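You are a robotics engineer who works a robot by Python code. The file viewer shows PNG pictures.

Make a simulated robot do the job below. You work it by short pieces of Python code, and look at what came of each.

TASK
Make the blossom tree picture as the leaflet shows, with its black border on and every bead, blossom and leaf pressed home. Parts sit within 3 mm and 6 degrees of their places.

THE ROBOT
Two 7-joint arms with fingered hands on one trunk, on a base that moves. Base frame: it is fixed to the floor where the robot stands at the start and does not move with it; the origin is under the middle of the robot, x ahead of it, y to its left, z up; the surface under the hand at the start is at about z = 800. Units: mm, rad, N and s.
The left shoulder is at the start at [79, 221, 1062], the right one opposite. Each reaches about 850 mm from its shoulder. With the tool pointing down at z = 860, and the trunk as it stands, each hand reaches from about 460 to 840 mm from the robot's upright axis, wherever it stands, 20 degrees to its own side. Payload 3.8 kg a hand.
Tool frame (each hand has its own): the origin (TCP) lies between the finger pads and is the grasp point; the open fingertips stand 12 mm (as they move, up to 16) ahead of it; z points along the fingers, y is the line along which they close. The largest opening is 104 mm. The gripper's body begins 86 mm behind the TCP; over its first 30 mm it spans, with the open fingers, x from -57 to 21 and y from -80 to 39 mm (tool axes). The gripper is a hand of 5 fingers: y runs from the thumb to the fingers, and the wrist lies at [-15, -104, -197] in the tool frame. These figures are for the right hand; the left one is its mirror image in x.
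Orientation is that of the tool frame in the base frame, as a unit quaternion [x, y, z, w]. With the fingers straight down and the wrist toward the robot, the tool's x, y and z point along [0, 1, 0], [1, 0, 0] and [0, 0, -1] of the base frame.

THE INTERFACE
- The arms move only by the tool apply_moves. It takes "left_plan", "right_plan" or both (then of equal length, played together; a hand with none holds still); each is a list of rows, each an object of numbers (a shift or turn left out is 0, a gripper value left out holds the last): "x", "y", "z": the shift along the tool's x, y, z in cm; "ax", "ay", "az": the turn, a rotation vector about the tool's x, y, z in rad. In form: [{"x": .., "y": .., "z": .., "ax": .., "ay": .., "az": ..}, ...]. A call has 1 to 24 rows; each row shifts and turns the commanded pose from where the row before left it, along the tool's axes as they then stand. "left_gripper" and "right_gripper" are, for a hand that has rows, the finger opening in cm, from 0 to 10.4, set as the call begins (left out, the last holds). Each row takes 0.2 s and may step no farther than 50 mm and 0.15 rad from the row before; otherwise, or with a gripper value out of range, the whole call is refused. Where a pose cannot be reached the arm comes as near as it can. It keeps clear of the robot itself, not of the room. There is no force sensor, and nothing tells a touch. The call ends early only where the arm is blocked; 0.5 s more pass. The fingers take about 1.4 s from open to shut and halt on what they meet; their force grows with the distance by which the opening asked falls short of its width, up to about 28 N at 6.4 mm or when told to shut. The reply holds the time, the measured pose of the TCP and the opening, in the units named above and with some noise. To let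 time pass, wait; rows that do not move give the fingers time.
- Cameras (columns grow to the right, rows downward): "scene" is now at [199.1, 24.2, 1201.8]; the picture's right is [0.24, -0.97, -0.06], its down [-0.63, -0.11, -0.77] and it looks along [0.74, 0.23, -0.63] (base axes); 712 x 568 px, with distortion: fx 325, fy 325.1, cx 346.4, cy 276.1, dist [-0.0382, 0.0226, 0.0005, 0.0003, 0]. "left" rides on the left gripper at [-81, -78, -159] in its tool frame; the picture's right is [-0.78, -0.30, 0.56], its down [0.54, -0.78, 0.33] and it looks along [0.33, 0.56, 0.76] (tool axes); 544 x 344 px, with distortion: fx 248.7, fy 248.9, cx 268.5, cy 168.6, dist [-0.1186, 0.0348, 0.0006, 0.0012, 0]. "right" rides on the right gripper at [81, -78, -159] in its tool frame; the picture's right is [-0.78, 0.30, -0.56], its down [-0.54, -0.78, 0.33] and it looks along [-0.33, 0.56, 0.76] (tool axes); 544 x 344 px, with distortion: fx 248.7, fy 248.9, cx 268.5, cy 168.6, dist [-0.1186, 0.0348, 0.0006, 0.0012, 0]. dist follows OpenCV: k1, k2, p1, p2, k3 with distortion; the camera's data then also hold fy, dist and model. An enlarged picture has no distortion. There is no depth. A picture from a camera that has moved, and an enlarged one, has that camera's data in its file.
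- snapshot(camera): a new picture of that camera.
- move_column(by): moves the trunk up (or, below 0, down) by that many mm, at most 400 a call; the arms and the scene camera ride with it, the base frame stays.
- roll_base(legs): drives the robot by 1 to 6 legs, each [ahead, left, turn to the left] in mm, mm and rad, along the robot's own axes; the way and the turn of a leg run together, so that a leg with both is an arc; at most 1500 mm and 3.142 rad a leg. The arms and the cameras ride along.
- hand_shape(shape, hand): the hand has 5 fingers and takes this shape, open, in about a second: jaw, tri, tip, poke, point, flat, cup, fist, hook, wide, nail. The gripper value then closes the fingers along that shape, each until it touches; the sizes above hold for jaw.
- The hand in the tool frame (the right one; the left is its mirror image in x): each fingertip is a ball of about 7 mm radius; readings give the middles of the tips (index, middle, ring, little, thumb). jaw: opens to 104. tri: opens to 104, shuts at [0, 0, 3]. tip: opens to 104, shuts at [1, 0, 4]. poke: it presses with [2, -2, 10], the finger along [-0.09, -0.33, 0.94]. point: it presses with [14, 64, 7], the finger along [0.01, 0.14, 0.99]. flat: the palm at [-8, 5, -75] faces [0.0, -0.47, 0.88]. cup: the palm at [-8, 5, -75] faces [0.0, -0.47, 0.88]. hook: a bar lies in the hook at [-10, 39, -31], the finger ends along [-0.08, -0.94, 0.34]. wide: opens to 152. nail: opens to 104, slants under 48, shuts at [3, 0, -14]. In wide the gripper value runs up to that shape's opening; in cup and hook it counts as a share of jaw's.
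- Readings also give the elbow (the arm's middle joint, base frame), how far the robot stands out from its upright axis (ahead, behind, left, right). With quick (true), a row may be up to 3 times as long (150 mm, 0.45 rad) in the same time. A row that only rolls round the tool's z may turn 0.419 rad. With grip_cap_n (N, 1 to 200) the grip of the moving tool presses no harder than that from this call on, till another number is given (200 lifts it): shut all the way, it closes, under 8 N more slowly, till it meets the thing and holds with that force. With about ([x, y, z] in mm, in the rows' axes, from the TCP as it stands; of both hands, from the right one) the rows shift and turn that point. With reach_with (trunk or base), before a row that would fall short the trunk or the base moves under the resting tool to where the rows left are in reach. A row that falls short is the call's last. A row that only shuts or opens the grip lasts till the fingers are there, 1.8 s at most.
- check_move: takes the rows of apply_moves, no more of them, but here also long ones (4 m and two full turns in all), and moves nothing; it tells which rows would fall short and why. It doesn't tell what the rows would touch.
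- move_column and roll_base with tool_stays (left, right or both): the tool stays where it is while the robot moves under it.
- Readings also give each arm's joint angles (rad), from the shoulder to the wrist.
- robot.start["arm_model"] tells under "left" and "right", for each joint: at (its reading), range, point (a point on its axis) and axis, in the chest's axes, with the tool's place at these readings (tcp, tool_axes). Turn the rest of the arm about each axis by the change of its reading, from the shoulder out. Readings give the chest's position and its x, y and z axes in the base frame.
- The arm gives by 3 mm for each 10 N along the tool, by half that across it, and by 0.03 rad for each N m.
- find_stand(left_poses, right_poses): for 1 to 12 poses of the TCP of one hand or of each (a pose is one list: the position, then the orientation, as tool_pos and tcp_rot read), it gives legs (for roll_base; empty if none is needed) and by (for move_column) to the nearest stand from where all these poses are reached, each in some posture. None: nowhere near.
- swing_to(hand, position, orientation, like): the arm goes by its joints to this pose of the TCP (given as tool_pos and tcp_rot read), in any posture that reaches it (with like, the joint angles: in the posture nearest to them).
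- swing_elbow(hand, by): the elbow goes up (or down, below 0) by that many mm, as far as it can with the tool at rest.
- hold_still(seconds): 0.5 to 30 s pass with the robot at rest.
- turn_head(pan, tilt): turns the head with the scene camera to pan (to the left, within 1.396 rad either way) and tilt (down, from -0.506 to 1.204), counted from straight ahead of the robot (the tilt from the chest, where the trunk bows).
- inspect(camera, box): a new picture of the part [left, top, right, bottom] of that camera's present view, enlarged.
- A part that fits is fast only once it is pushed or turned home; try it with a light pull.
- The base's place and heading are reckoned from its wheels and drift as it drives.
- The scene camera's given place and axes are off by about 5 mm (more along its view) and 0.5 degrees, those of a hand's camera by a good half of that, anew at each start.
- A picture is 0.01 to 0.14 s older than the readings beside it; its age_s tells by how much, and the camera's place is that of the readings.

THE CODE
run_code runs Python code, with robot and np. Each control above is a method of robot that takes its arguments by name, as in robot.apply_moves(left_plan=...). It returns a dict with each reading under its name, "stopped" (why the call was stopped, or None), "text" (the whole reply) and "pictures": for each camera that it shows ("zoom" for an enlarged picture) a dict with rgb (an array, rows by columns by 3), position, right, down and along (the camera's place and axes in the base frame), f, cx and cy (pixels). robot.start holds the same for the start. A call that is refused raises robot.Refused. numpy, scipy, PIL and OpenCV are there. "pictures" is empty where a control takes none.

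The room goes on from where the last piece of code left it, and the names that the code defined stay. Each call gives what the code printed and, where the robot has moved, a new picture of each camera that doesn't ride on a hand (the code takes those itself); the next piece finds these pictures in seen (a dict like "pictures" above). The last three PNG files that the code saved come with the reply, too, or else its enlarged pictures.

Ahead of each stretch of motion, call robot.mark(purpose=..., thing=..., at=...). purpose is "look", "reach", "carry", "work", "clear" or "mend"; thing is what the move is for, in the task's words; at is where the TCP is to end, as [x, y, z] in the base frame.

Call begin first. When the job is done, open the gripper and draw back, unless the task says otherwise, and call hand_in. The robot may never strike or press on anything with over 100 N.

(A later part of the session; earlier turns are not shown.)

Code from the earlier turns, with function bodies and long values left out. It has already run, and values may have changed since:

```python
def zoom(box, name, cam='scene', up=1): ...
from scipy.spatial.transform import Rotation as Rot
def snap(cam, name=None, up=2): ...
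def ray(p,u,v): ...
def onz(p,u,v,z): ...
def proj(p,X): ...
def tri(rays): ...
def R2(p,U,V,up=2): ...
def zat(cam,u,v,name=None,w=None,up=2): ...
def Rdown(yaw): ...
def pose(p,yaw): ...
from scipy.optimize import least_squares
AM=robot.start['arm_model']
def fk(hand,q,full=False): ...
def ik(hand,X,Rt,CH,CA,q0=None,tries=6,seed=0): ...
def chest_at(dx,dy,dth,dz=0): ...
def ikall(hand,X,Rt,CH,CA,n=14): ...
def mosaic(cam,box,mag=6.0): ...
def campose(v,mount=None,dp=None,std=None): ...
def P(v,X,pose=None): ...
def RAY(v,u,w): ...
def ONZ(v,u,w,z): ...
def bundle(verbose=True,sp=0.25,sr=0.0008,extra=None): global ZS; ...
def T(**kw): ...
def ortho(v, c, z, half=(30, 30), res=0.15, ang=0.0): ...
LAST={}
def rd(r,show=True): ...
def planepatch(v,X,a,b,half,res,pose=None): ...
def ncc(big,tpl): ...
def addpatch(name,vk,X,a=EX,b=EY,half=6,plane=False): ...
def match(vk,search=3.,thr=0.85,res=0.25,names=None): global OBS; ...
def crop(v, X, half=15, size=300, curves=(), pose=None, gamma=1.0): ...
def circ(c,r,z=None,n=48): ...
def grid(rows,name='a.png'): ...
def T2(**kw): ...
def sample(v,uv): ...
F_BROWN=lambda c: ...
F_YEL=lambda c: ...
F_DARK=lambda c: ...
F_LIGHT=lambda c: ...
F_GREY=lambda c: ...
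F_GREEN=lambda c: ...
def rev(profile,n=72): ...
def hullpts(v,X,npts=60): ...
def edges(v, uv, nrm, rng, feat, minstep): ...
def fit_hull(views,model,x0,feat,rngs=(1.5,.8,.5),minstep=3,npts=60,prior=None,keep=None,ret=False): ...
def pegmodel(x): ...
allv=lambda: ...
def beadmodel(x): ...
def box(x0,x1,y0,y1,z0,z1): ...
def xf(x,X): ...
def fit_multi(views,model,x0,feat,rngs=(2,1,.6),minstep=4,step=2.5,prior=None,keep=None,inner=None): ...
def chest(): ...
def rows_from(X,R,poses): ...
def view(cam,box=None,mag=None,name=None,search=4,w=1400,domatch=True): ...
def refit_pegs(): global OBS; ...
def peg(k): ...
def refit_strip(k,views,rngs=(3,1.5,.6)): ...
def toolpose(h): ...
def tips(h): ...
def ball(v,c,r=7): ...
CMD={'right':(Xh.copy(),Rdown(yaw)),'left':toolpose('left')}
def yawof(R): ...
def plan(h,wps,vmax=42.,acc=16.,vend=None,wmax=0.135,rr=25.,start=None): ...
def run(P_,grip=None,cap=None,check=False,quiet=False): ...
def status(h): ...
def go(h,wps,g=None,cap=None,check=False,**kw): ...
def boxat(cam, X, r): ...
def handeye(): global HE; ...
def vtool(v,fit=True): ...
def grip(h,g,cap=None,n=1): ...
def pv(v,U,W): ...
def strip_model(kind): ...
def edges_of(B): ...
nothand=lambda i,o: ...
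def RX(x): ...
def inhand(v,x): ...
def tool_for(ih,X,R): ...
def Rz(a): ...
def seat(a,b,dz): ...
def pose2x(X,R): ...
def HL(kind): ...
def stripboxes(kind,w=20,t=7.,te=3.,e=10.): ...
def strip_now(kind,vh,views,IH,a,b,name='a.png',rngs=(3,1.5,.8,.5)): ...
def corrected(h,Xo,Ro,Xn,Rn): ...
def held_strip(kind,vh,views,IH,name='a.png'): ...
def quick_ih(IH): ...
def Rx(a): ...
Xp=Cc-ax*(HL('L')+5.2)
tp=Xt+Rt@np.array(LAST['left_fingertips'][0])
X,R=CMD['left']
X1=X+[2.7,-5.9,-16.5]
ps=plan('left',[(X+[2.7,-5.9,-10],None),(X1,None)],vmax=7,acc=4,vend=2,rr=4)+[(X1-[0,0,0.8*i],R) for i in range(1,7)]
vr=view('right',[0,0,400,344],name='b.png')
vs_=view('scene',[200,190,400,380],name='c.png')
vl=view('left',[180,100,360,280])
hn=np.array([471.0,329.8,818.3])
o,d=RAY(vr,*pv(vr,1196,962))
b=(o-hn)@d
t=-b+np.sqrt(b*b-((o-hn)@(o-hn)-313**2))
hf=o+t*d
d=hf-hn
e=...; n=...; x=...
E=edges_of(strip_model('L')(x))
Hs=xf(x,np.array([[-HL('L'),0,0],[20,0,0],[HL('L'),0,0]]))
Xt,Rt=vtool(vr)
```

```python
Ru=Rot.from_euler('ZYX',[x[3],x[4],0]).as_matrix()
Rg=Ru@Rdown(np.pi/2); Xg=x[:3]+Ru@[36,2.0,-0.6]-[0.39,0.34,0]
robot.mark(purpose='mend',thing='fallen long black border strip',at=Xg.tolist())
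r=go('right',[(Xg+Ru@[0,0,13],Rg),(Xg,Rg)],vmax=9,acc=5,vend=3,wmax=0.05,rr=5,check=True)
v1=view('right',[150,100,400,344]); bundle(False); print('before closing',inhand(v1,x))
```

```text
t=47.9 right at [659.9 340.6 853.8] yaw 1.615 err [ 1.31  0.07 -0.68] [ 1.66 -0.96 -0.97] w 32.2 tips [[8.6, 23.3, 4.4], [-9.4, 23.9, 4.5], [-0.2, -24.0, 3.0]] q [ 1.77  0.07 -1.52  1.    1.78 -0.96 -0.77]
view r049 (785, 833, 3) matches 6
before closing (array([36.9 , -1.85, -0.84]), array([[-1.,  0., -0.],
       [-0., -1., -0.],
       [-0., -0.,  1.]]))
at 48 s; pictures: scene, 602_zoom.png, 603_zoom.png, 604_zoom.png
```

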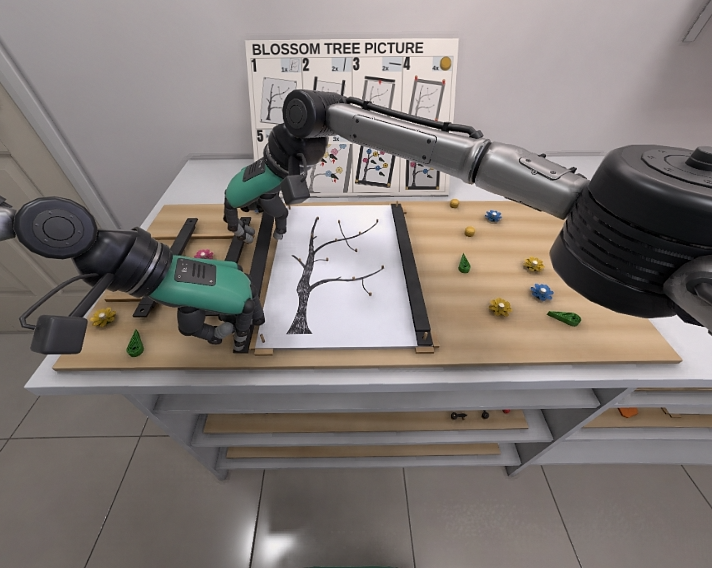

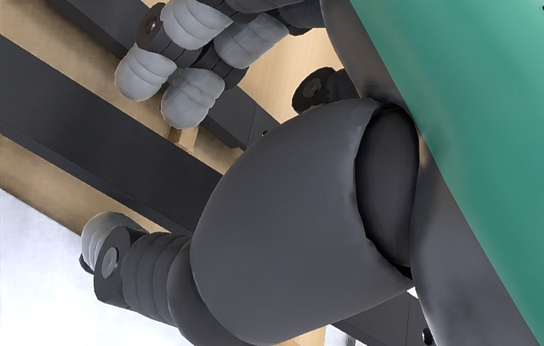

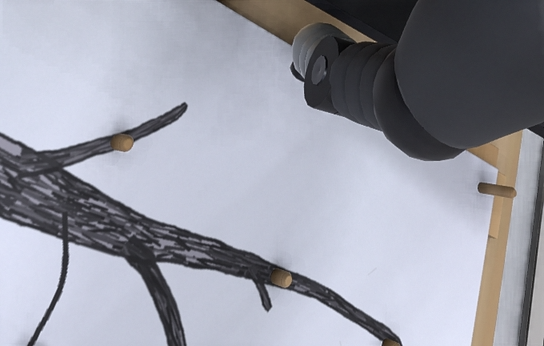

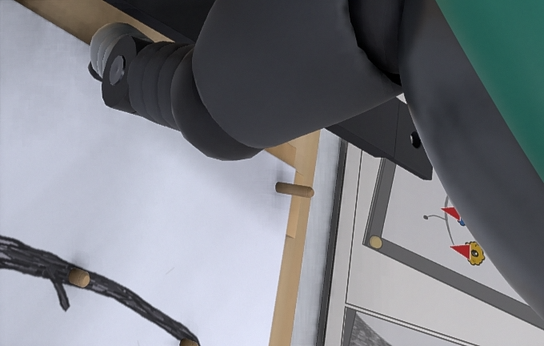

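```python
IH=inhand(v1,x)
r=grip('right',16.5,cap=200)
vr=view('right',[0,0,400,344]); vs_=view('scene',[200,190,400,380]); bundle(False)
x,IH=held_strip('L',vr,[vr,vs_],IH)
```

```text
t=49.4 right at [659.8 340.5 853.8] yaw 1.615 err [ 1.21 -0.03 -0.68] [ 1.66 -0.96 -0.97] w 17.5 tips [[8.6, 15.2, 4.1], [-9.2, 14.9, 3.2], [0.6, -15.0, 2.2]] q [ 1.77  0.07 -1.52  1.    1.78 -0.97 -0.77]
view r050 (1151, 1337, 3) matches 16
view s051 (1152, 1210, 3) matches 24
strip [621.36 337.83 849.29] [0.0535, -0.1993, 3.1214] 0.024 [152, 2, 22, 101, 19]
 in hand [38.91 -1.02 -2.55] change [ 2.01  0.83 -1.71] [18.11 -1.88 -7.23]
at 49 s; pictures: scene, a.png
```

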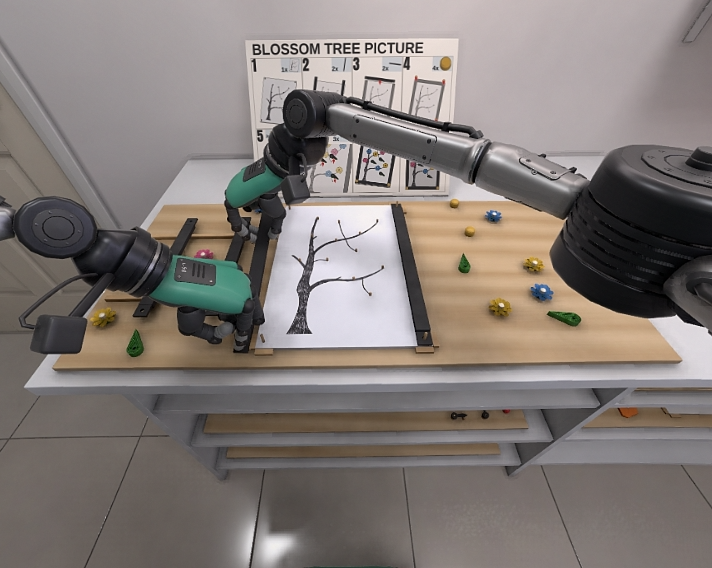

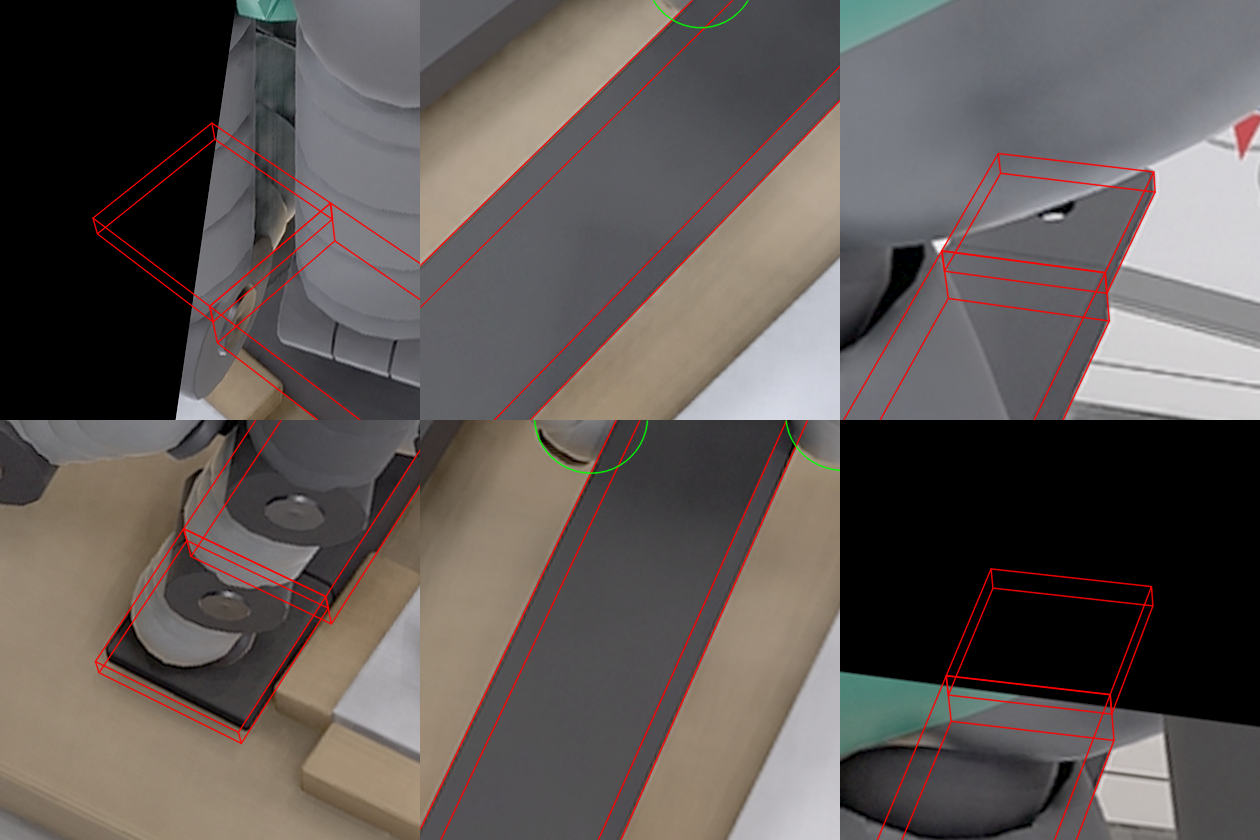

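```python
IH=(np.array([36.9,-1.0,-0.84]),IH[1])
X,R=CMD['left']; Xr,Rr=CMD['right']
robot.mark(purpose='mend',thing='fallen long black border strip',at=[640,230,1075])
pl_=plan('left',[(X+[0,0,22],None),(X+[10,110,110],Rdown(-1.45))],vmax=30,acc=10,rr=15)
Rlev=Rz(0.06)@Rdown(np.pi/2)
pr_=[(Xr,Rr)]*3+plan('right',[(Xr+[0,0,8],None),(Xr+[0,-22,38],Rlev)],vmax=12,acc=5,wmax=0.05,rr=6)
r=run({'left':pl_,'right':pr_},check=True)
vr=view('right',[0,0,400,344]); vs_=view('scene',[170,160,380,360]); bundle(False)
x,IH=held_strip('L',vr,[vr,vs_],IH)
```

```text
t=51.9 left at [477.5 440.6 933.5] yaw -1.451 err [-0.93 -0.18 -0.54] [-2.   -0.12 -0.7 ] w 0.1 tips [[-2.7, -0.3, 3.2], [8.3, -4.0, -47.5], [-5.9, -3.6, -41.3]] q [-0.34  1.87  0.66  1.93  2.39 -1.21 -1.11]
t=51.9 right at [659.4 317.6 892.6] yaw 1.631 err [ 0.81 -0.93  0.12] [ 1.94  2.06 -0.02] w 16.4 tips [[8.6, 15.2, 4.1], [-8.6, 14.7, 4.1], [-0.7, -16.7, 3.6]] q [ 1.8  -0.   -1.41  0.75  1.93 -1.23 -0.87]
view r052 (1151, 1337, 3) matches 23
view s053 (1217, 1275, 3) matches 25
strip [622.13 314.39 892.  ] [0.0679, -0.0541, 3.1397] 0.027 [170, 24, 16, 174, 37, 0]
 in hand [37.06 -1.7   0.35] change [ 0.16 -0.7   1.19] [-17.48 -51.86  -3.94]
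at 52 s; pictures: scene, a.png
```

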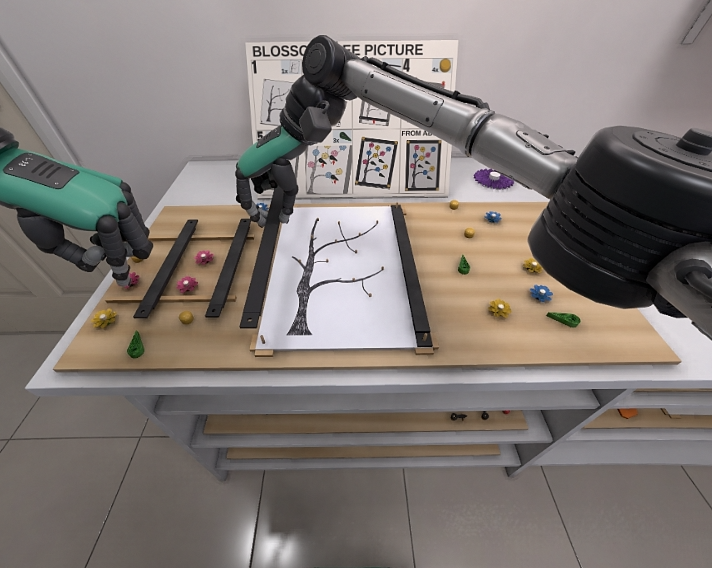

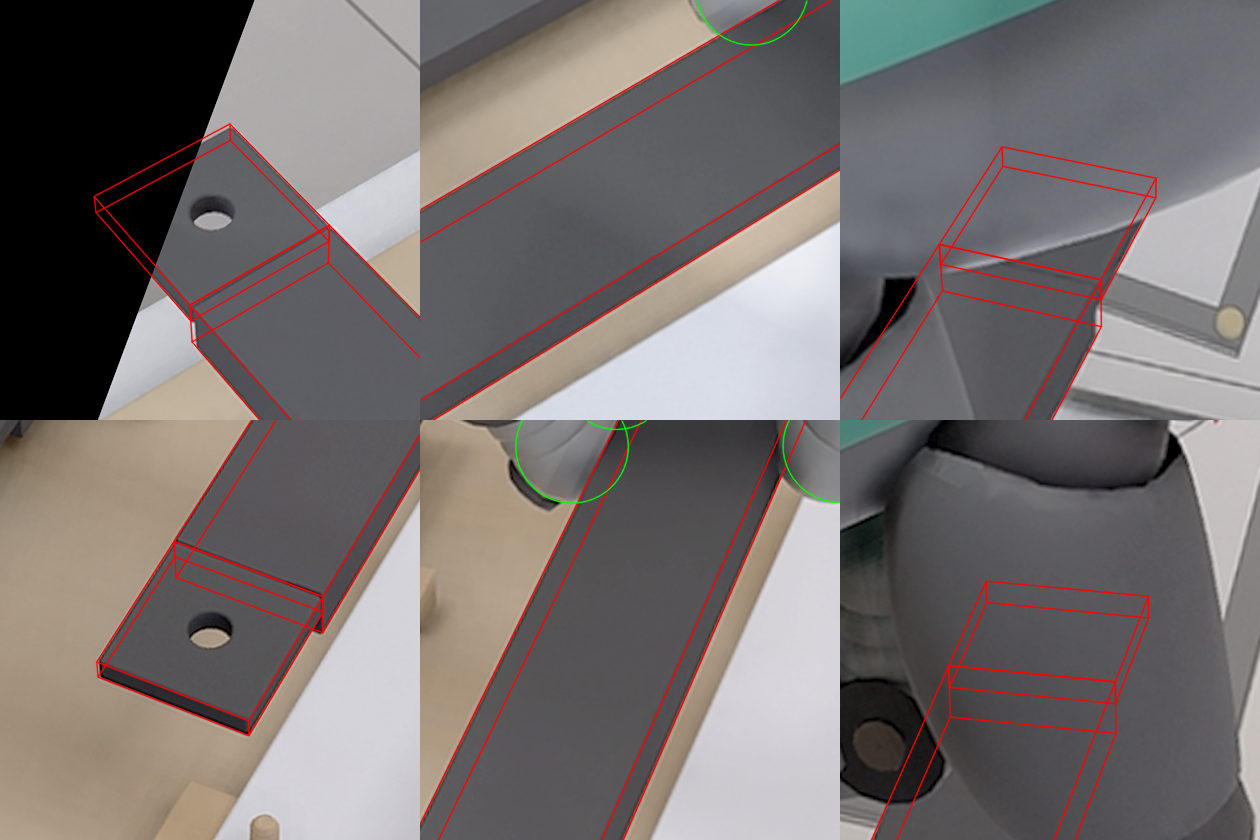

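```python
r=rd(robot.hand_shape(shape='tri',hand='left'),False); print(r['left_fingertips'])
vr=view('right',[0,0,400,344]); vs_=view('scene',[170,160,380,360]); bundle(False)
x,IH=held_strip('L',vr,[vr,vs_],IH)
A=0.075
for XH in ([640,230,1075],[620,200,1075],[640,230,1110]):
    XH=np.array(XH,float); RH=Rz(A)@Rx(np.pi/2)@Rdown(np.pi/2); RL=Rz(A)@Rx(-np.pi/2)@Rdown(-np.pi/2); XL=XH+Rz(A)@[-40,7,0]
    t=robot.check_move(right_plan=rows_from(*CMD['right'],[(XH,RH)]),left_plan=rows_from(*CMD['left'],[(XL,RL)]))
    print(XH,t['text']); 
print(t.keys())
```

```text
[[-7.8, 53.6, 4.1], [9.8, 51.3, 4.9], [25.4, -7.6, -55.2], [37.6, -9.0, -61.6], [-1.0, -56.1, 2.6]]
pose spread in mosaic 0.10000000000013642
view r054 (1151, 1337, 3) matches 23
view s055 (1217, 1275, 3) matches 26
strip [620.67 315.96 891.52] [0.0531, -0.0405, 3.112] 0.086 [85, 20, 19, 176, 52, 0]
 in hand [38.45 -0.26  0.65] change [1.39 1.43 0.3 ] [27.21 14.01 16.14]
[ 640.  230. 1075.] left hand would fall short: row 1 (row 1: joint 1, 5 at its end (1 is at the shoulder); short by 160.0 mm and 0.925 rad; another posture of the arm reaches the last pose; with reach_with the robot looks for a place from which the rows are in reach)
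left fingertips at the last pose, as now bent (base frame): [[591.0, 231.0, 1134.0], [609.0, 233.0, 1134.0], [620.0, 292.0, 1068.0], [632.0, 300.0, 1066.0], [600.0, 233.0, 1016.0]]
right fingertips at the last pose, as now bent (base frame): [[632.0, 234.0, 1090.0], [648.0, 235.0, 1090.0], [670.0, 173.0, 1069.0], [682.0, 168.0, 1067.0], [641.0, 233.0, 1057.0]]
[ 620.  200. 1075.] left hand would fall short: row 1 (row 1: joint 1, 5 at its end (1 is at the shoulder); short by 169.0 mm and 0.925 rad; another posture of the arm reaches the last pose; with reach_with the robot looks for a place from which the rows are in reach)
left fingertips at the last pose, as now bent (base frame): [[571.0, 201.0, 1134.0], [589.0, 203.0, 1134.0], [600.0, 262.0, 1068.0], [612.0, 270.0, 1066.0], [580.0, 203.0, 1016.0]]
right fingertips at the last pose, as now bent (base frame): [[612.0, 204.0, 1090.0], [629.0, 205.0, 1090.0], [650.0, 143.0, 1068.0], [662.0, 138.0, 1067.0], [621.0, 203.0, 1058.0]]
[ 640.  230. 1110.] left hand would fall short: row 1 (row 1: joint 1, 5 at its end (1 is at the shoulder); short by 171.0 mm and 0.925 rad; another posture of the arm reaches the last pose; with reach_with the robot looks for a place from which the rows are in reach)
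left fingertips at the last pose, as now bent (base frame): [[591.0, 231.0, 1169.0], [609.0, 233.0, 1169.0], [620.0, 292.0, 1103.0], [632.0, 300.0, 1101.0], [600.0, 233.0, 1051.0]]
right fingertips at the last pose, as now bent (base frame): [[632.0, 234.0, 1125.0], [649.0, 235.0, 1125.0], [670.0, 173.0, 1104.0], [682.0, 168.0, 1102.0], [641.0, 233.0, 1093.0]]
dict_keys(['stopped', 'text', 'left hand would fall short', 'left fingertips at the last pose, as now bent (base frame)', 'right fingertips at the last pose, as now bent (base frame)', 'pictures'])
at 58 s; pictures: scene, a.png
```

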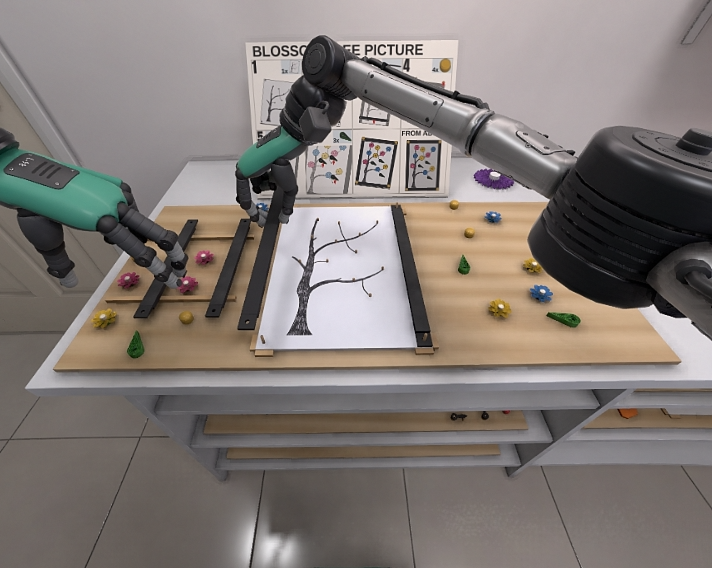

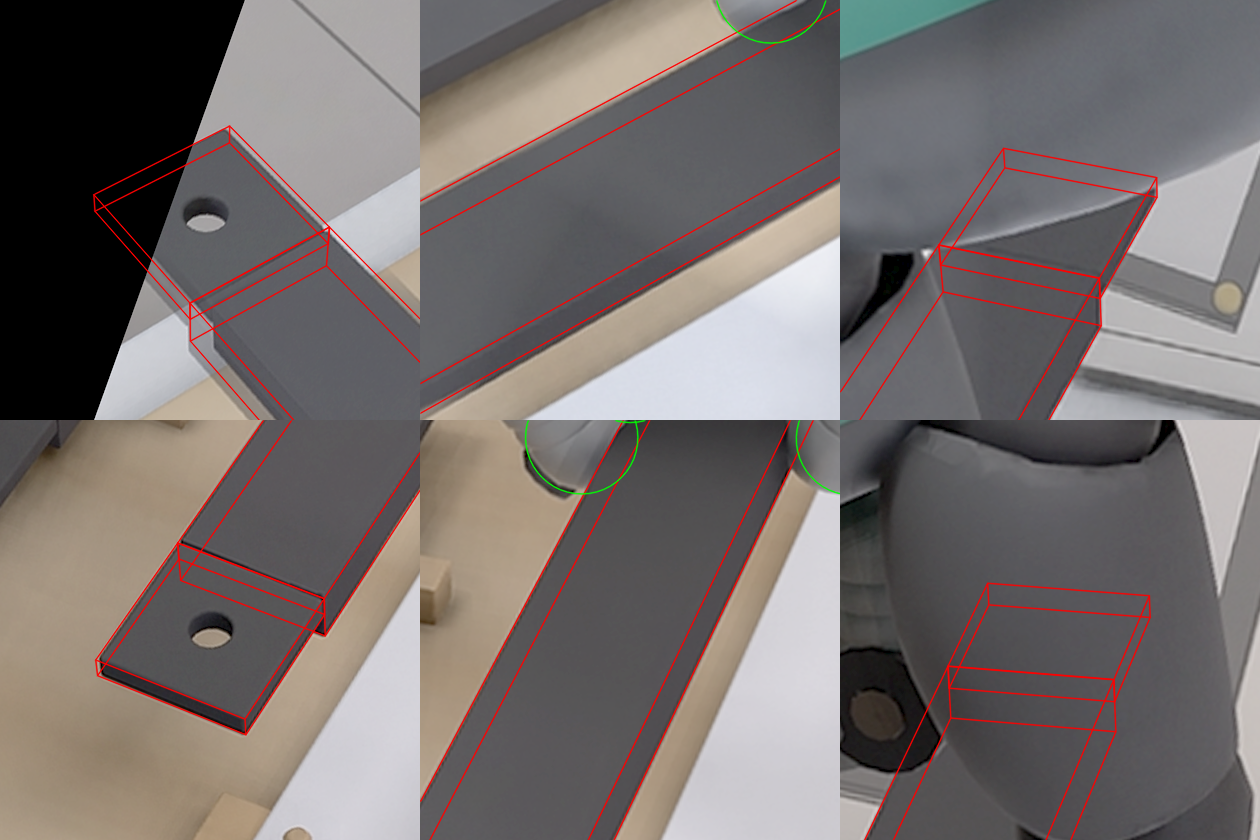

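```python
CH,CA=chest(); print(LAST['left_elbow'],LAST['right_elbow'])
XH=np.array([630,190,1075.]); XL=XH+Rz(A)@[-40,100,0]
q0=np.array(LAST['left_joint angles'])
for mg,q in ikall('left',XL,RL,CH,CA): print(round(mg,2),q,CH+CA@fk('left',q,True)[2][3])
def ik_near(hand,X,Rt,q0,n=200):
    lo,hi=np.array(AM[hand]['range']).T; Xc=CA.T@(np.array(X)-CH); Rc=CA.T@Rt; q0=np.array(q0,float)
    def f(q):
        x,R=fk(hand,q); return np.r_[(Xc-x)/3,Rot.from_matrix(Rc@R.T).as_rotvec()*100,(q-q0)*0.3]
    s=least_squares(f,np.clip(q0,lo+.21,hi-.21),bounds=(lo+.2,hi-.2)); return s.x,np.linalg.norm(s.fun[:6])
qL,e=ik_near('left',XL,RL,[0.8,0.5,-0.3,1.5,2.3,-1.2,-1.1]); print(qL,e)
for s in np.linspace(0,1,7):
    X,R,Pj,_=fk('left',q0+(qL-q0)*s,True); print(round(s,2),CH+CA@X,(CA@R)[:,2],'elbow',CH+CA@Pj[3],'wrist',CH+CA@Pj[5])
```

```text
[174.0, 663.0, 1133.9] [434.4, 1.0, 1062.6]
0.91 [ 0.87  0.56 -0.38  1.54 -0.29  1.09  1.69] [274.21 544.83 872.49]
0.87 [ 1.37  0.93 -1.22  1.54  0.48  1.14  1.18] [281.39 616.43 985.64]
0.44 [ 0.8   0.04  0.14  1.54  2.16 -1.38 -1.05] [292.88 415.93 830.14]
0.29 [ 1.47  0.95 -1.36  1.54 -2.57 -1.17 -2.02] [ 284.04  619.45 1002.45]
0.21 [-0.94  2.35  0.74  1.54  1.15  1.5   0.83] [ 313.47  593.81 1125.45]
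[ 0.8   0.32 -0.11  1.54  2.5  -1.2  -1.23] 0.00031045623306361384
0.0 [477.66 440.8  933.82] [-0.  0. -1.] elbow [ 172.86  664.97 1135.7 ] wrist [ 480.05  546.17 1131.13]
0.17 [490.67 484.66 952.17] [ 0.11 -0.22 -0.97] elbow [ 129.14  679.53 1077.24] wrist [ 452.06  629.29 1118.4 ]
0.33 [503.12 503.88 958.04] [ 0.23 -0.45 -0.86] elbow [ 111.69  674.82 1005.95] wrist [ 433.42  680.47 1076.36]
0.5 [523.1  493.03 961.14] [ 0.32 -0.66 -0.69] elbow [123.78 651.18 934.95] wrist [ 439.39  691.98 1019.92]
0.67 [550.49 450.64 975.07] [ 0.33 -0.83 -0.45] elbow [162.38 610.09 877.49] wrist [474.16 660.87 970.79]
0.83 [ 575.8   379.53 1011.58] [ 0.25 -0.95 -0.21] elbow [218.72 554.11 844.2 ] wrist [528.65 589.35 950.  ]
1.0 [ 582.67  286.71 1074.98] [ 0.07 -1.    0.  ] elbow [280.13 486.76 840.69] wrist [582.85 484.5  970.49]
at 58 s; pictures: none, as the robot has not moved
```

```python
XH=np.array([630,190,1100.]); XL=XH+Rz(A)@[-40,100,0]
robot.mark(purpose='mend',thing='fallen long black border strip',at=XH.tolist())
r=go('right',[(XH,RH)],vmax=32,acc=9,wmax=0.12,check=True); print(LAST['right_elbow'])
qL,e=ik_near('left',XL,RL,[0.8,0.3,-0.1,1.5,2.4,-1.2,-1.1])
if not r['stopped'] and 14<LAST['right_width']<19:
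    try:
        r=rd(robot.swing_to(hand='left',position=XL.tolist(),orientation=Rot.from_matrix(RL).as_quat().tolist(),like=qL.tolist()),False); CMD['left']=(XL,RL); status('left'); print(LAST['left_elbow'])
    except robot.Refused as e: print('refused',e)
pl=snap('left','a.png'); pr=snap('right','b.png')
```

```text
t=62.0 right at [ 631.4  190.8 1099.8] yaw -2.319 err [ 1.4  0.8 -0.2] [ 1.47 -1.36 -0.02] w 14.6 tips [[8.6, 14.8, 4.9], [-8.1, 15.0, 4.0], [0.1, -18.2, 4.3]] q [ 1.01  0.22 -0.3   1.35  2.51 -1.1  -1.33]
[367.2, -94.4, 874.9]
refused it found no way there; nothing moved
at 63 s; pictures: scene, a.png, b.png
```

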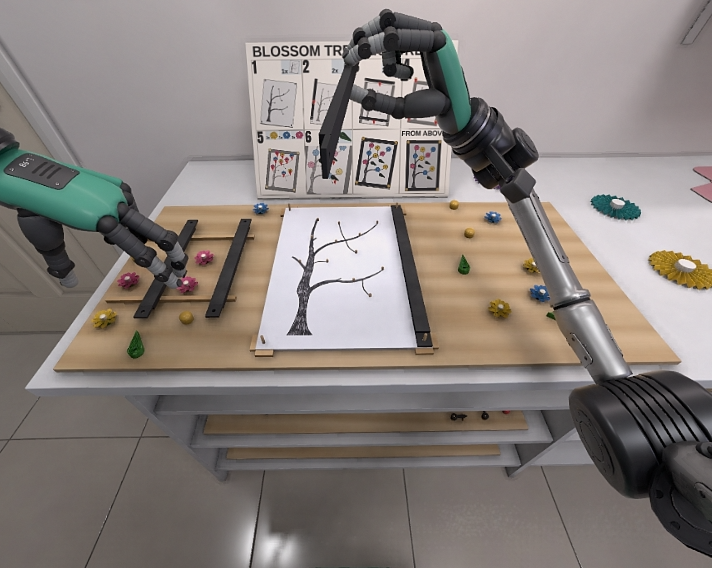

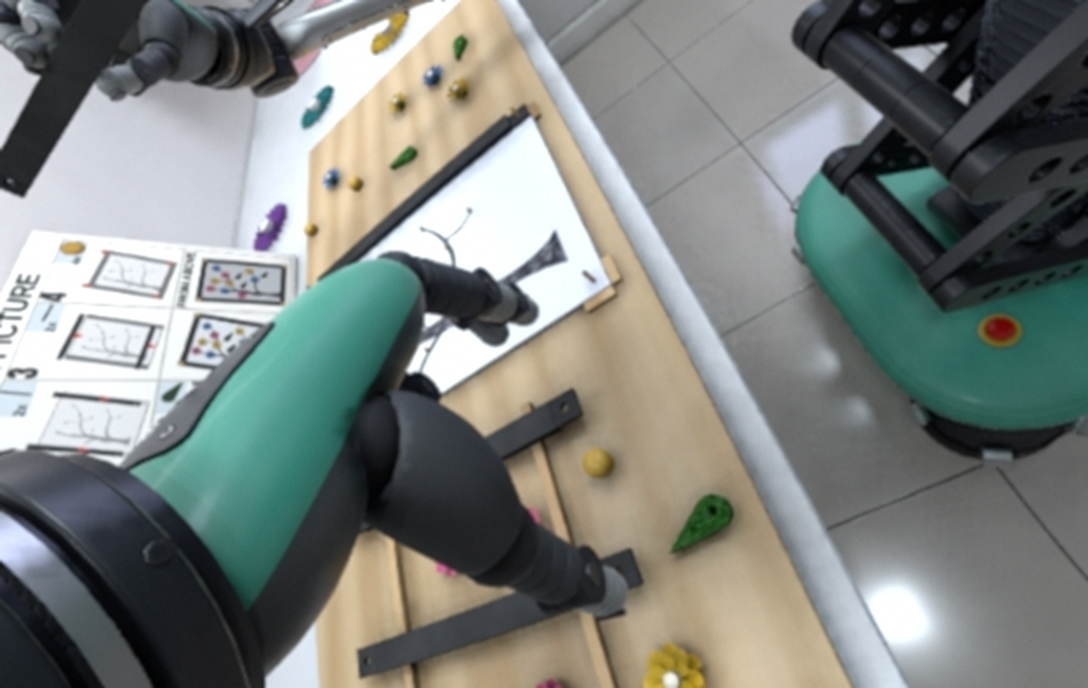

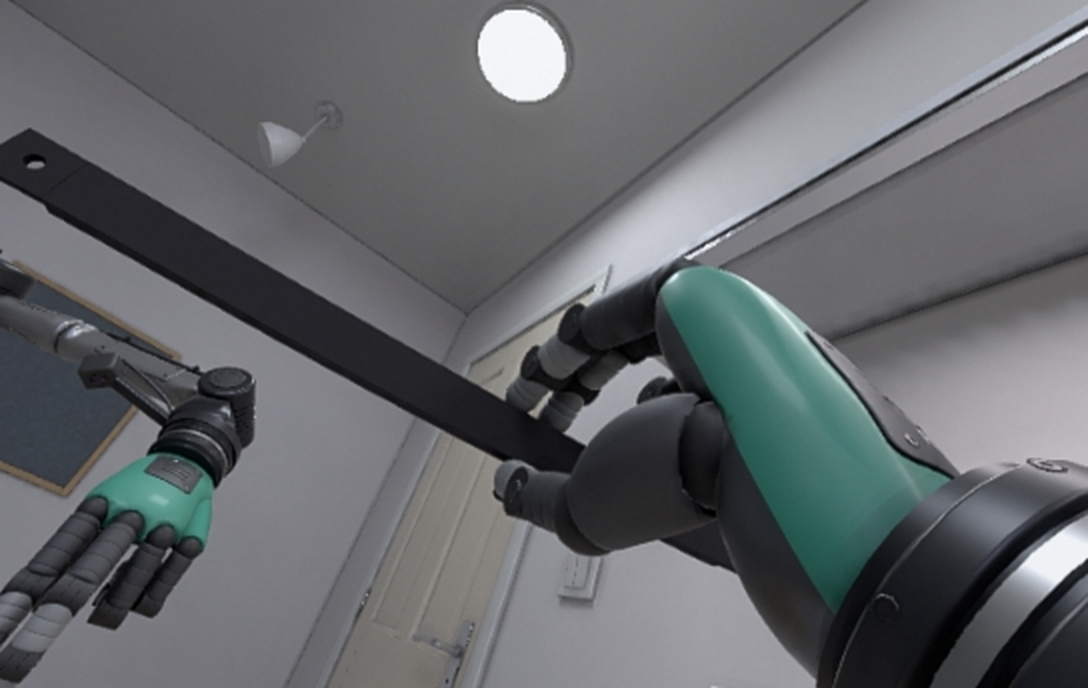

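```python
vr=view('right',[0,30,400,300],domatch=False); vs_=view('scene',[290,10,405,190],domatch=False)
x,IH=held_strip('L',vr,[vr,vs_],IH); print(IH[1])
for dy,dx in ((160,-40),(220,-60)):
    XL=XH+Rz(A)@[dx,dy,0]
    qL,e=ik_near('left',XL,RL,[0.8,0.3,-0.1,1.5,2.4,-1.2,-1.1]); print(qL)
    try:
        r=rd(robot.swing_to(hand='left',position=XL.tolist(),orientation=Rot.from_matrix(RL).as_quat().tolist(),like=qL.tolist()),False); CMD['left']=(XL,RL); status('left'); print(LAST['left_elbow']); break
    except robot.Refused as e: print('refused',e)
```

```text
view r056 (916, 1322, 3) matches 0
view s057 (1106, 730, 3) matches 0
strip [ 586.9   191.22 1097.15] [0.0338, -0.0269, -1.723] 0.061 [135, 0, 3, 28, 15, 3]
 in hand [45.91 -1.7   3.87] change [ 7.47 -1.44  3.23] [125.24  -0.4  -26.24]
[[-1.   -0.02 -0.04]
 [ 0.03 -0.99 -0.15]
 [-0.04 -0.15  0.99]]
[ 0.84  0.35  0.02  1.51  2.49 -1.29 -1.1 ]
refused it found no way there; nothing moved
[ 0.79  0.44  0.12  1.51  2.56 -1.37 -1.05]
refused it found no way there; nothing moved
at 69 s; pictures: scene, a.png
```

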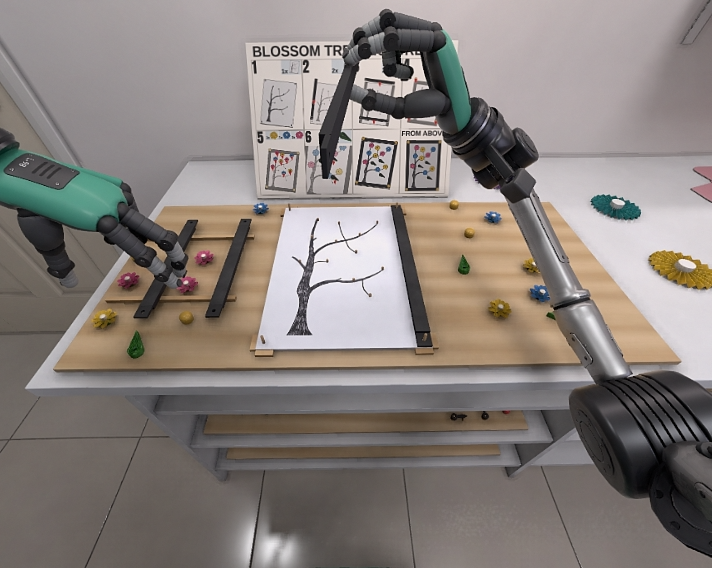

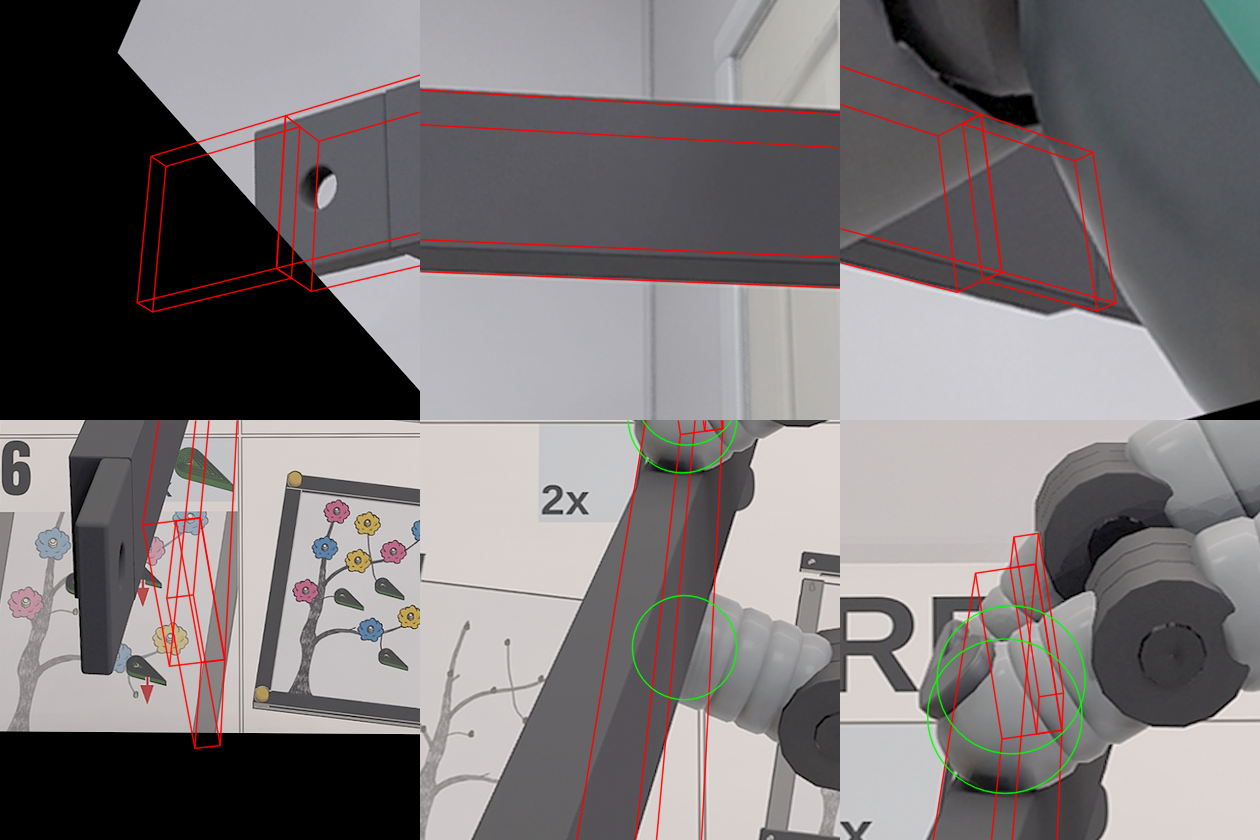

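```python
r=rd(robot.swing_elbow(hand='left',by=-200),False); status('left'); print(LAST['left_elbow'],LAST['right_width'])
XL=XH+Rz(A)@[-40,100,0]
t=robot.check_move(left_plan=rows_from(*CMD['left'],[(XL,RL)])); print(t['text'])
if 'fall short' not in t['text']:
    r=go('left',[(XL,RL)],g=34,vmax=36,acc=12,wmax=0.14); print(LAST['left_elbow'],LAST['right_width'])
    vl=view('left',[140,0,544,344],domatch=False,name='a.png')
vr=view('right',[0,30,400,300],domatch=False,name='b.png'); vs_=view('scene',[290,10,405,190],domatch=False,name='c.png',w=730)
```

```text
t=72.6 left at [479.9 441.5 936.8] yaw -1.451 err [1.47 0.72 2.76] [-1.88 -2.12 -0.7 ] w 95.6 tips [[-9.3, 58.6, 3.5], [8.8, 58.6, 2.8], [0.1, -59.0, 2.3]] q [-0.93  1.77  1.36  1.93  2.23 -1.33 -0.99]
[177.3, 672.1, 1085.9] 14.5
left hand would fall short: row 1 (row 1: joint 1, 5 at its end (1 is at the shoulder); short by 143.0 mm and 0.925 rad; another posture of the arm reaches the last pose; with reach_with the robot looks for a place from which the rows are in reach)
left fingertips at the last pose, as now bent (base frame): [[574.0, 284.0, 1159.0], [592.0, 285.0, 1159.0], [603.0, 344.0, 1093.0], [615.0, 352.0, 1091.0], [583.0, 286.0, 1041.0]]
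pose spread in mosaic 1.3999999999999773
view r058 (916, 1322, 3) matches 0
view s059 (1106, 730, 3) matches 0
at 75 s; pictures: scene, b.png, c.png
```

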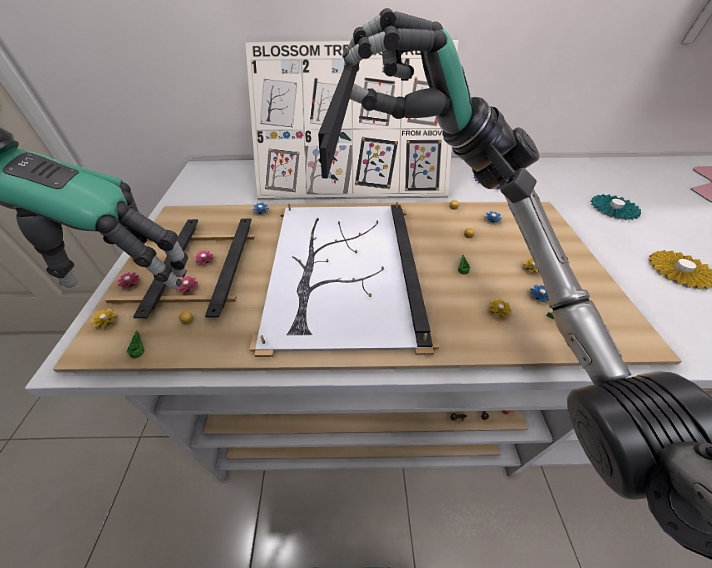

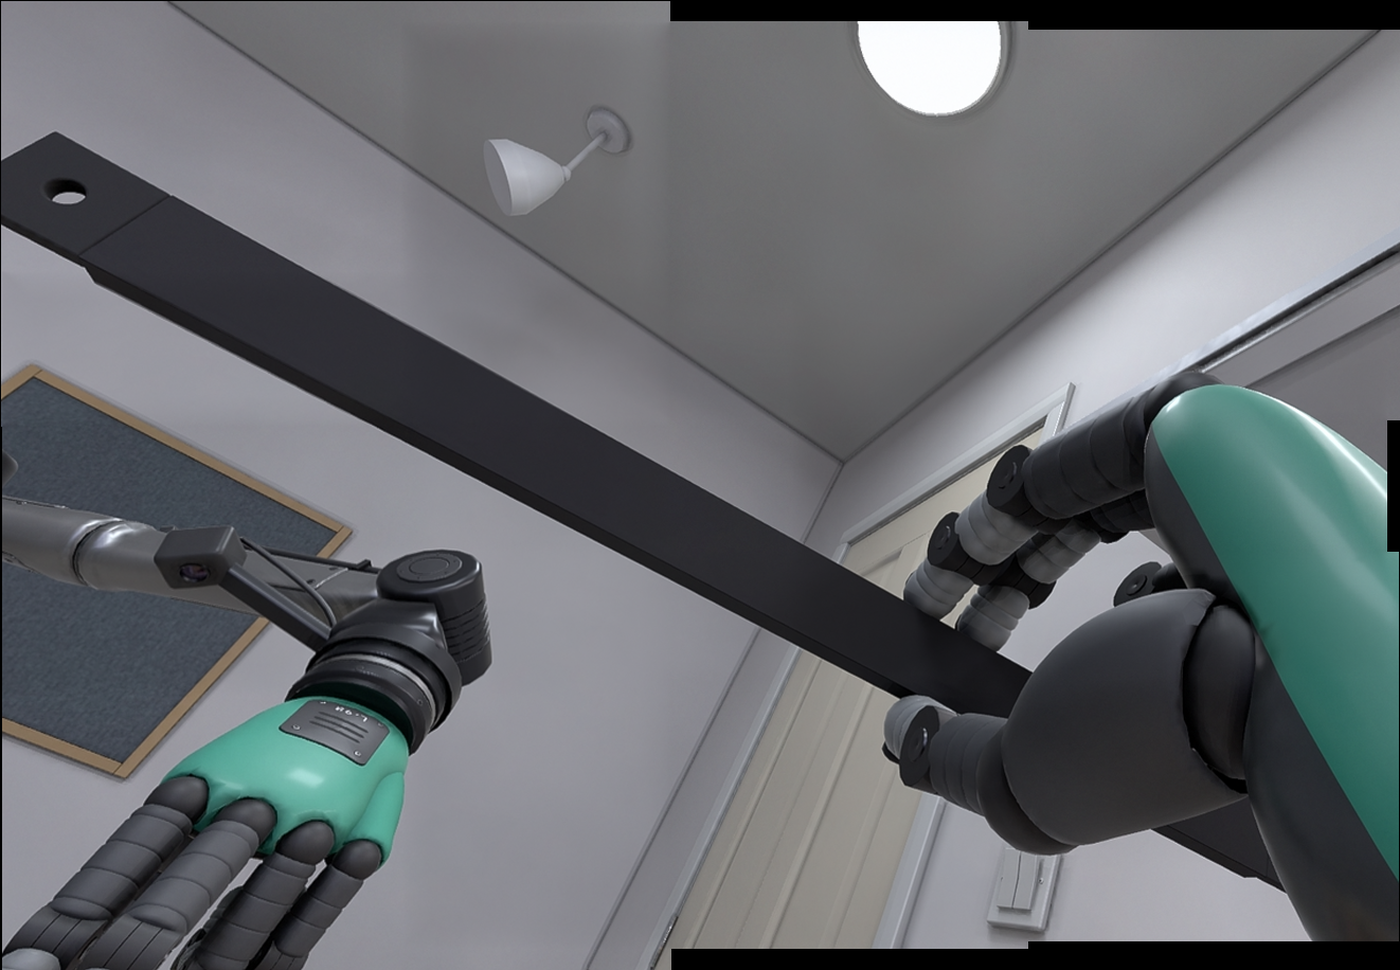

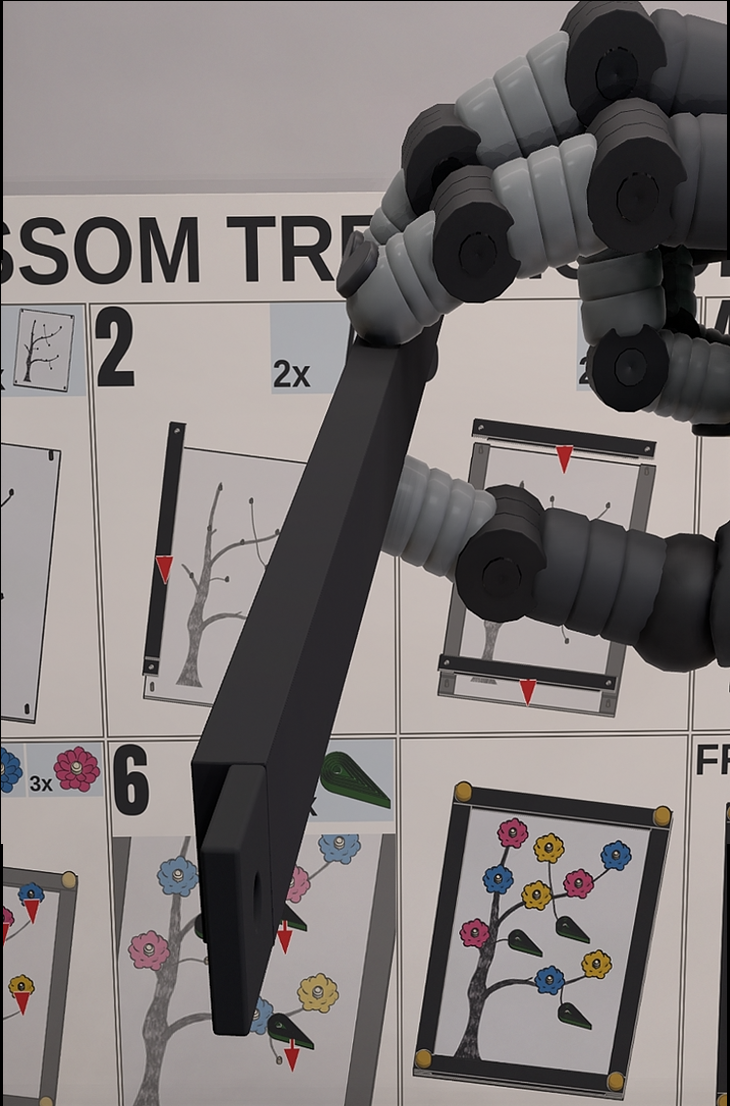

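```python
CH,CA=chest(); q0=np.array(LAST['left_joint angles'])
Xm=np.array([520,420,1010.]); Rm=Rz(A)@Rx(-0.5)@Rdown(-np.pi/2)
qL,e=ik_near('left',Xm,Rm,[0.8,0.8,-0.3,1.7,2.1,-1.2,-1.1]); print(qL,e)
for s in np.linspace(0,1,7):
    X,R,Pj,_=fk('left',q0+(qL-q0)*s,True); print(round(s,2),CH+CA@X,(CA@R)[:,2],'elbow',CH+CA@Pj[3],'wrist',CH+CA@Pj[5])
try:
    r=rd(robot.swing_to(hand='left',position=Xm.tolist(),orientation=Rot.from_matrix(Rm).as_quat().tolist(),like=qL.tolist()),False); CMD['left']=(Xm,Rm); status('left'); print(LAST['left_elbow'])
    t=robot.check_move(left_plan=rows_from(*CMD['left'],[(XL,RL)])); print(t['text'])
except robot.Refused as e: print('refused',e)
```

```text
[ 1.04  0.98 -0.28  1.65  2.21 -1.6  -0.93] 0.0007973988699434842
0.0 [478.72 440.21 937.63] [ 0.  0. -1.] elbow [ 179.93  672.36 1087.63] wrist [ 480.25  545.61 1134.94]
0.17 [475.45 500.32 956.69] [ 0.03 -0.02 -1.  ] elbow [ 140.99  678.76 1080.62] wrist [ 454.96  608.64 1151.34]
0.33 [468.64 537.11 965.23] [ 0.06 -0.11 -0.99] elbow [ 116.21  680.29 1053.22] wrist [ 430.83  659.67 1148.51]
0.5 [469.37 545.49 965.84] [ 0.09 -0.23 -0.97] elbow [ 114.16  676.81 1015.17] wrist [ 422.4   689.38 1130.55]
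0.67 [482.29 525.19 968.24] [ 0.1  -0.36 -0.93] elbow [137.71 668.12 979.33] wrist [ 438.55  691.46 1111.38]
0.83 [502.67 480.61 982.06] [ 0.08 -0.45 -0.89] elbow [183.08 654.03 958.57] wrist [ 476.28  663.38 1108.33]
1.0 [ 520.02  420.01 1009.99] [ 0.04 -0.48 -0.88] elbow [240.6  634.4  962.43] wrist [ 521.02  606.87 1132.99]
t=83.0 left at [ 520.4  419.5 1011.2] yaw -1.495 err [ 0.4 -0.5  1.2] [-3.43 -3.14  2.14] w 95.6 tips [[-9.3, 58.6, 3.5], [8.8, 58.6, 2.8], [0.1, -59.0, 2.3]] q [-1.18  1.84  1.61  1.65  2.7  -1.32 -1.26]
[202.4, 669.8, 1074.2]
left hand would fall short: row 1 (row 1: joint 1, 5 at its end (1 is at the shoulder); short by 147.0 mm and 0.925 rad; another posture of the arm reaches the last pose; with reach_with the robot looks for a place from which the rows are in reach)
left fingertips at the last pose, as now bent (base frame): [[574.0, 283.0, 1159.0], [592.0, 284.0, 1159.0], [603.0, 343.0, 1093.0], [615.0, 351.0, 1091.0], [583.0, 285.0, 1041.0]]
at 83 s; pictures: scene
```

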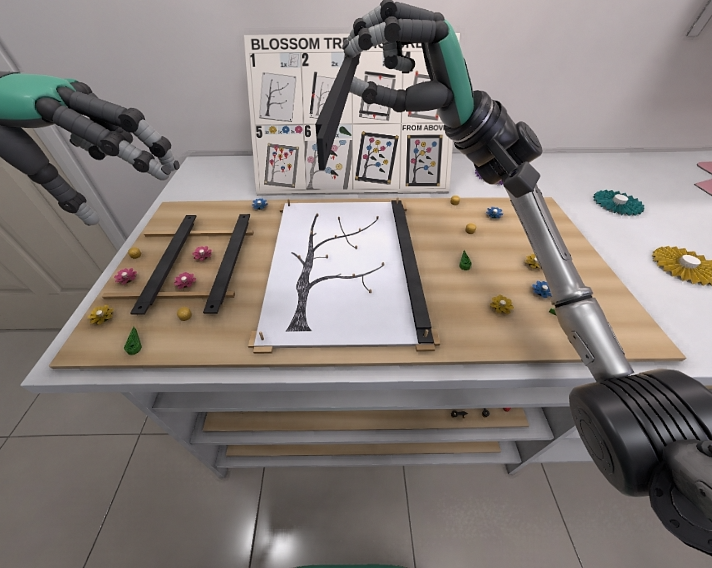

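```python
CH,CA=chest(); print(CH,LAST['right_width'],LAST['right_tool_pos'])
def chk(h,wps,show=True):
    t=robot.check_move(**{h+'_plan':rows_from(*CMD[h],[(np.array(X,float),R) for X,R in wps])})['text']
    t='OK' if 'fall short' not in t else t.split('\n')[0][:170]
    if show: print(t)
    return t=='OK'
def Rt_z(R,a): return R@Rz(a)
XF=XH+Rz(A)@[-40,7,0]
for sgn in (1,-1):
    print('thumb up',sgn,end=' '); chk('left',[(Xm+[20,-20,40],Rt_z(Rz(A)@Rx(-0.6)@Rdown(-np.pi/2),sgn*1.2)),(XL+[0,40,0],Rt_z(Rz(A)@Rx(-1.1)@Rdown(-np.pi/2),sgn*2.4)),(XL,Rt_z(RL,sgn*np.pi*0.999)),(XF,Rt_z(RL,sgn*np.pi*0.999))])
for W in ([420,520,1050],[380,500,1000],[400,560,950],[350,450,1100]):
    print('via',W,end=' '); chk('left',[(W,Rm),(np.array(W)+[60,-120,60],Rz(A)@Rx(-1.1)@Rdown(-np.pi/2)),(XL,RL),(XF,RL)])
q0=np.array(LAST['left_joint angles']); q1,e=ik_near('left',XL,RL,[-0.94,2.35,0.74,1.54,1.15,1.5,0.83]); print(q1,e)
wps=[]
for s in np.linspace(0,1,9)[1:]:
    X,R=fk('left',q0+(q1-q0)*s); X=CH+CA@X; R=CA@R; U,_,Vt=np.linalg.svd(R); wps.append((X,U@Vt)); print(X,R[:,2])
chk('left',wps+[(XF,RL)])
```

```text
[  92.5  165.7 1069. ] 14.5 [632.4, 189.9, 1101.5]
thumb up 1 left hand would fall short: row 2, 3, 4 (row 2: joint 6, 7 at its end (1 is at the shoulder); short by 34.0 mm and 0.436 rad; another posture of the arm reaches the last 
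thumb up -1 OK
via [420, 520, 1050] left hand would fall short: row 2 (row 2: joint 5 at its end (1 is at the shoulder); short by 110.0 mm and 0.436 rad; another posture of the arm reaches the last pose; wi
via [380, 500, 1000] OK
via [400, 560, 950] OK
via [350, 450, 1100] OK
[-0.88  2.33  0.75  1.57  1.16  1.46  0.87] 0.000155420898796084
[596.33 417.05 980.06] [ 0.15 -0.39 -0.91]
[666.87 423.19 965.82] [ 0.3  -0.33 -0.89]
[724.19 427.88 975.63] [ 0.5  -0.3  -0.82]
[ 759.81  419.69 1007.17] [ 0.68 -0.33 -0.66]
[ 765.12  392.44 1049.53] [ 0.78 -0.45 -0.43]
[ 734.68  350.19 1086.78] [ 0.73 -0.65 -0.2 ]
[ 670.16  308.02 1105.09] [ 0.49 -0.87 -0.04]
[ 582.62  286.73 1099.99] [ 0.07 -1.    0.  ]
OK
at 86 s; pictures: scene
```

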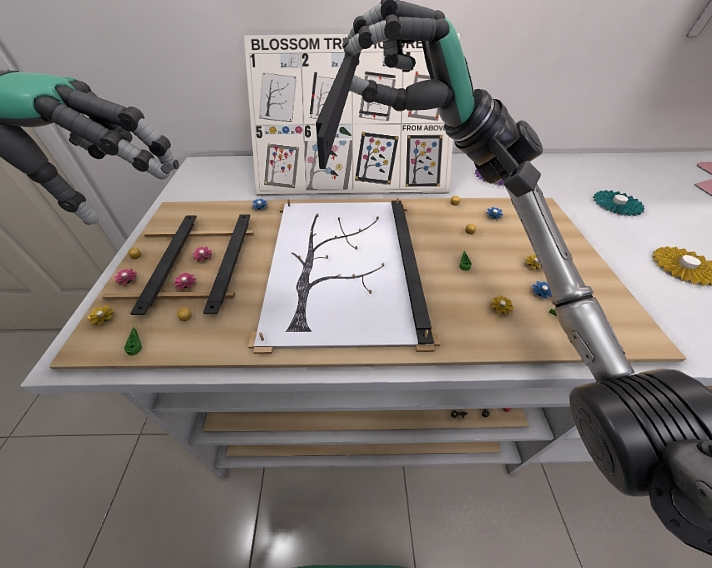

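```python
W=np.array([375,505,1000.])
ps=plan('left',[(W,Rm),(W+[60,-120,60],Rz(A)@Rx(-1.1)@Rdown(-np.pi/2)),(XL,RL)],vmax=44,acc=16,rr=15); print(len(ps))
r=run({'left':ps},{'left':34},check=True); print(LAST['left_elbow'],LAST['right_width'])
vl=view('left',[140,0,544,344],domatch=False,name='a.png')
vr=view('right',[0,30,400,300],domatch=False,name='b.png'); vs_=view('scene',[290,0,405,190],domatch=False,name='c.png',w=730)
```

```text
15
t=91.6 left at [ 581.9  285.7 1099.1] yaw -2.785 err [-0.72 -1.02 -0.9 ] [ 1.57 -4.19 -5.67] w 33.7 tips [[-7.6, 24.3, 4.0], [8.7, 24.9, 3.9], [-0.4, -25.5, 2.7]] q [ 0.85  0.34 -0.12  1.57  2.5  -1.15 -1.18]
[290.4, 493.6, 844.9] 14.5
view l060 (1144, 1346, 3) matches 0
view r061 (916, 1322, 3) matches 0
view s062 (1167, 730, 3) matches 0
at 92 s; pictures: scene, a.png, b.png, c.png
```

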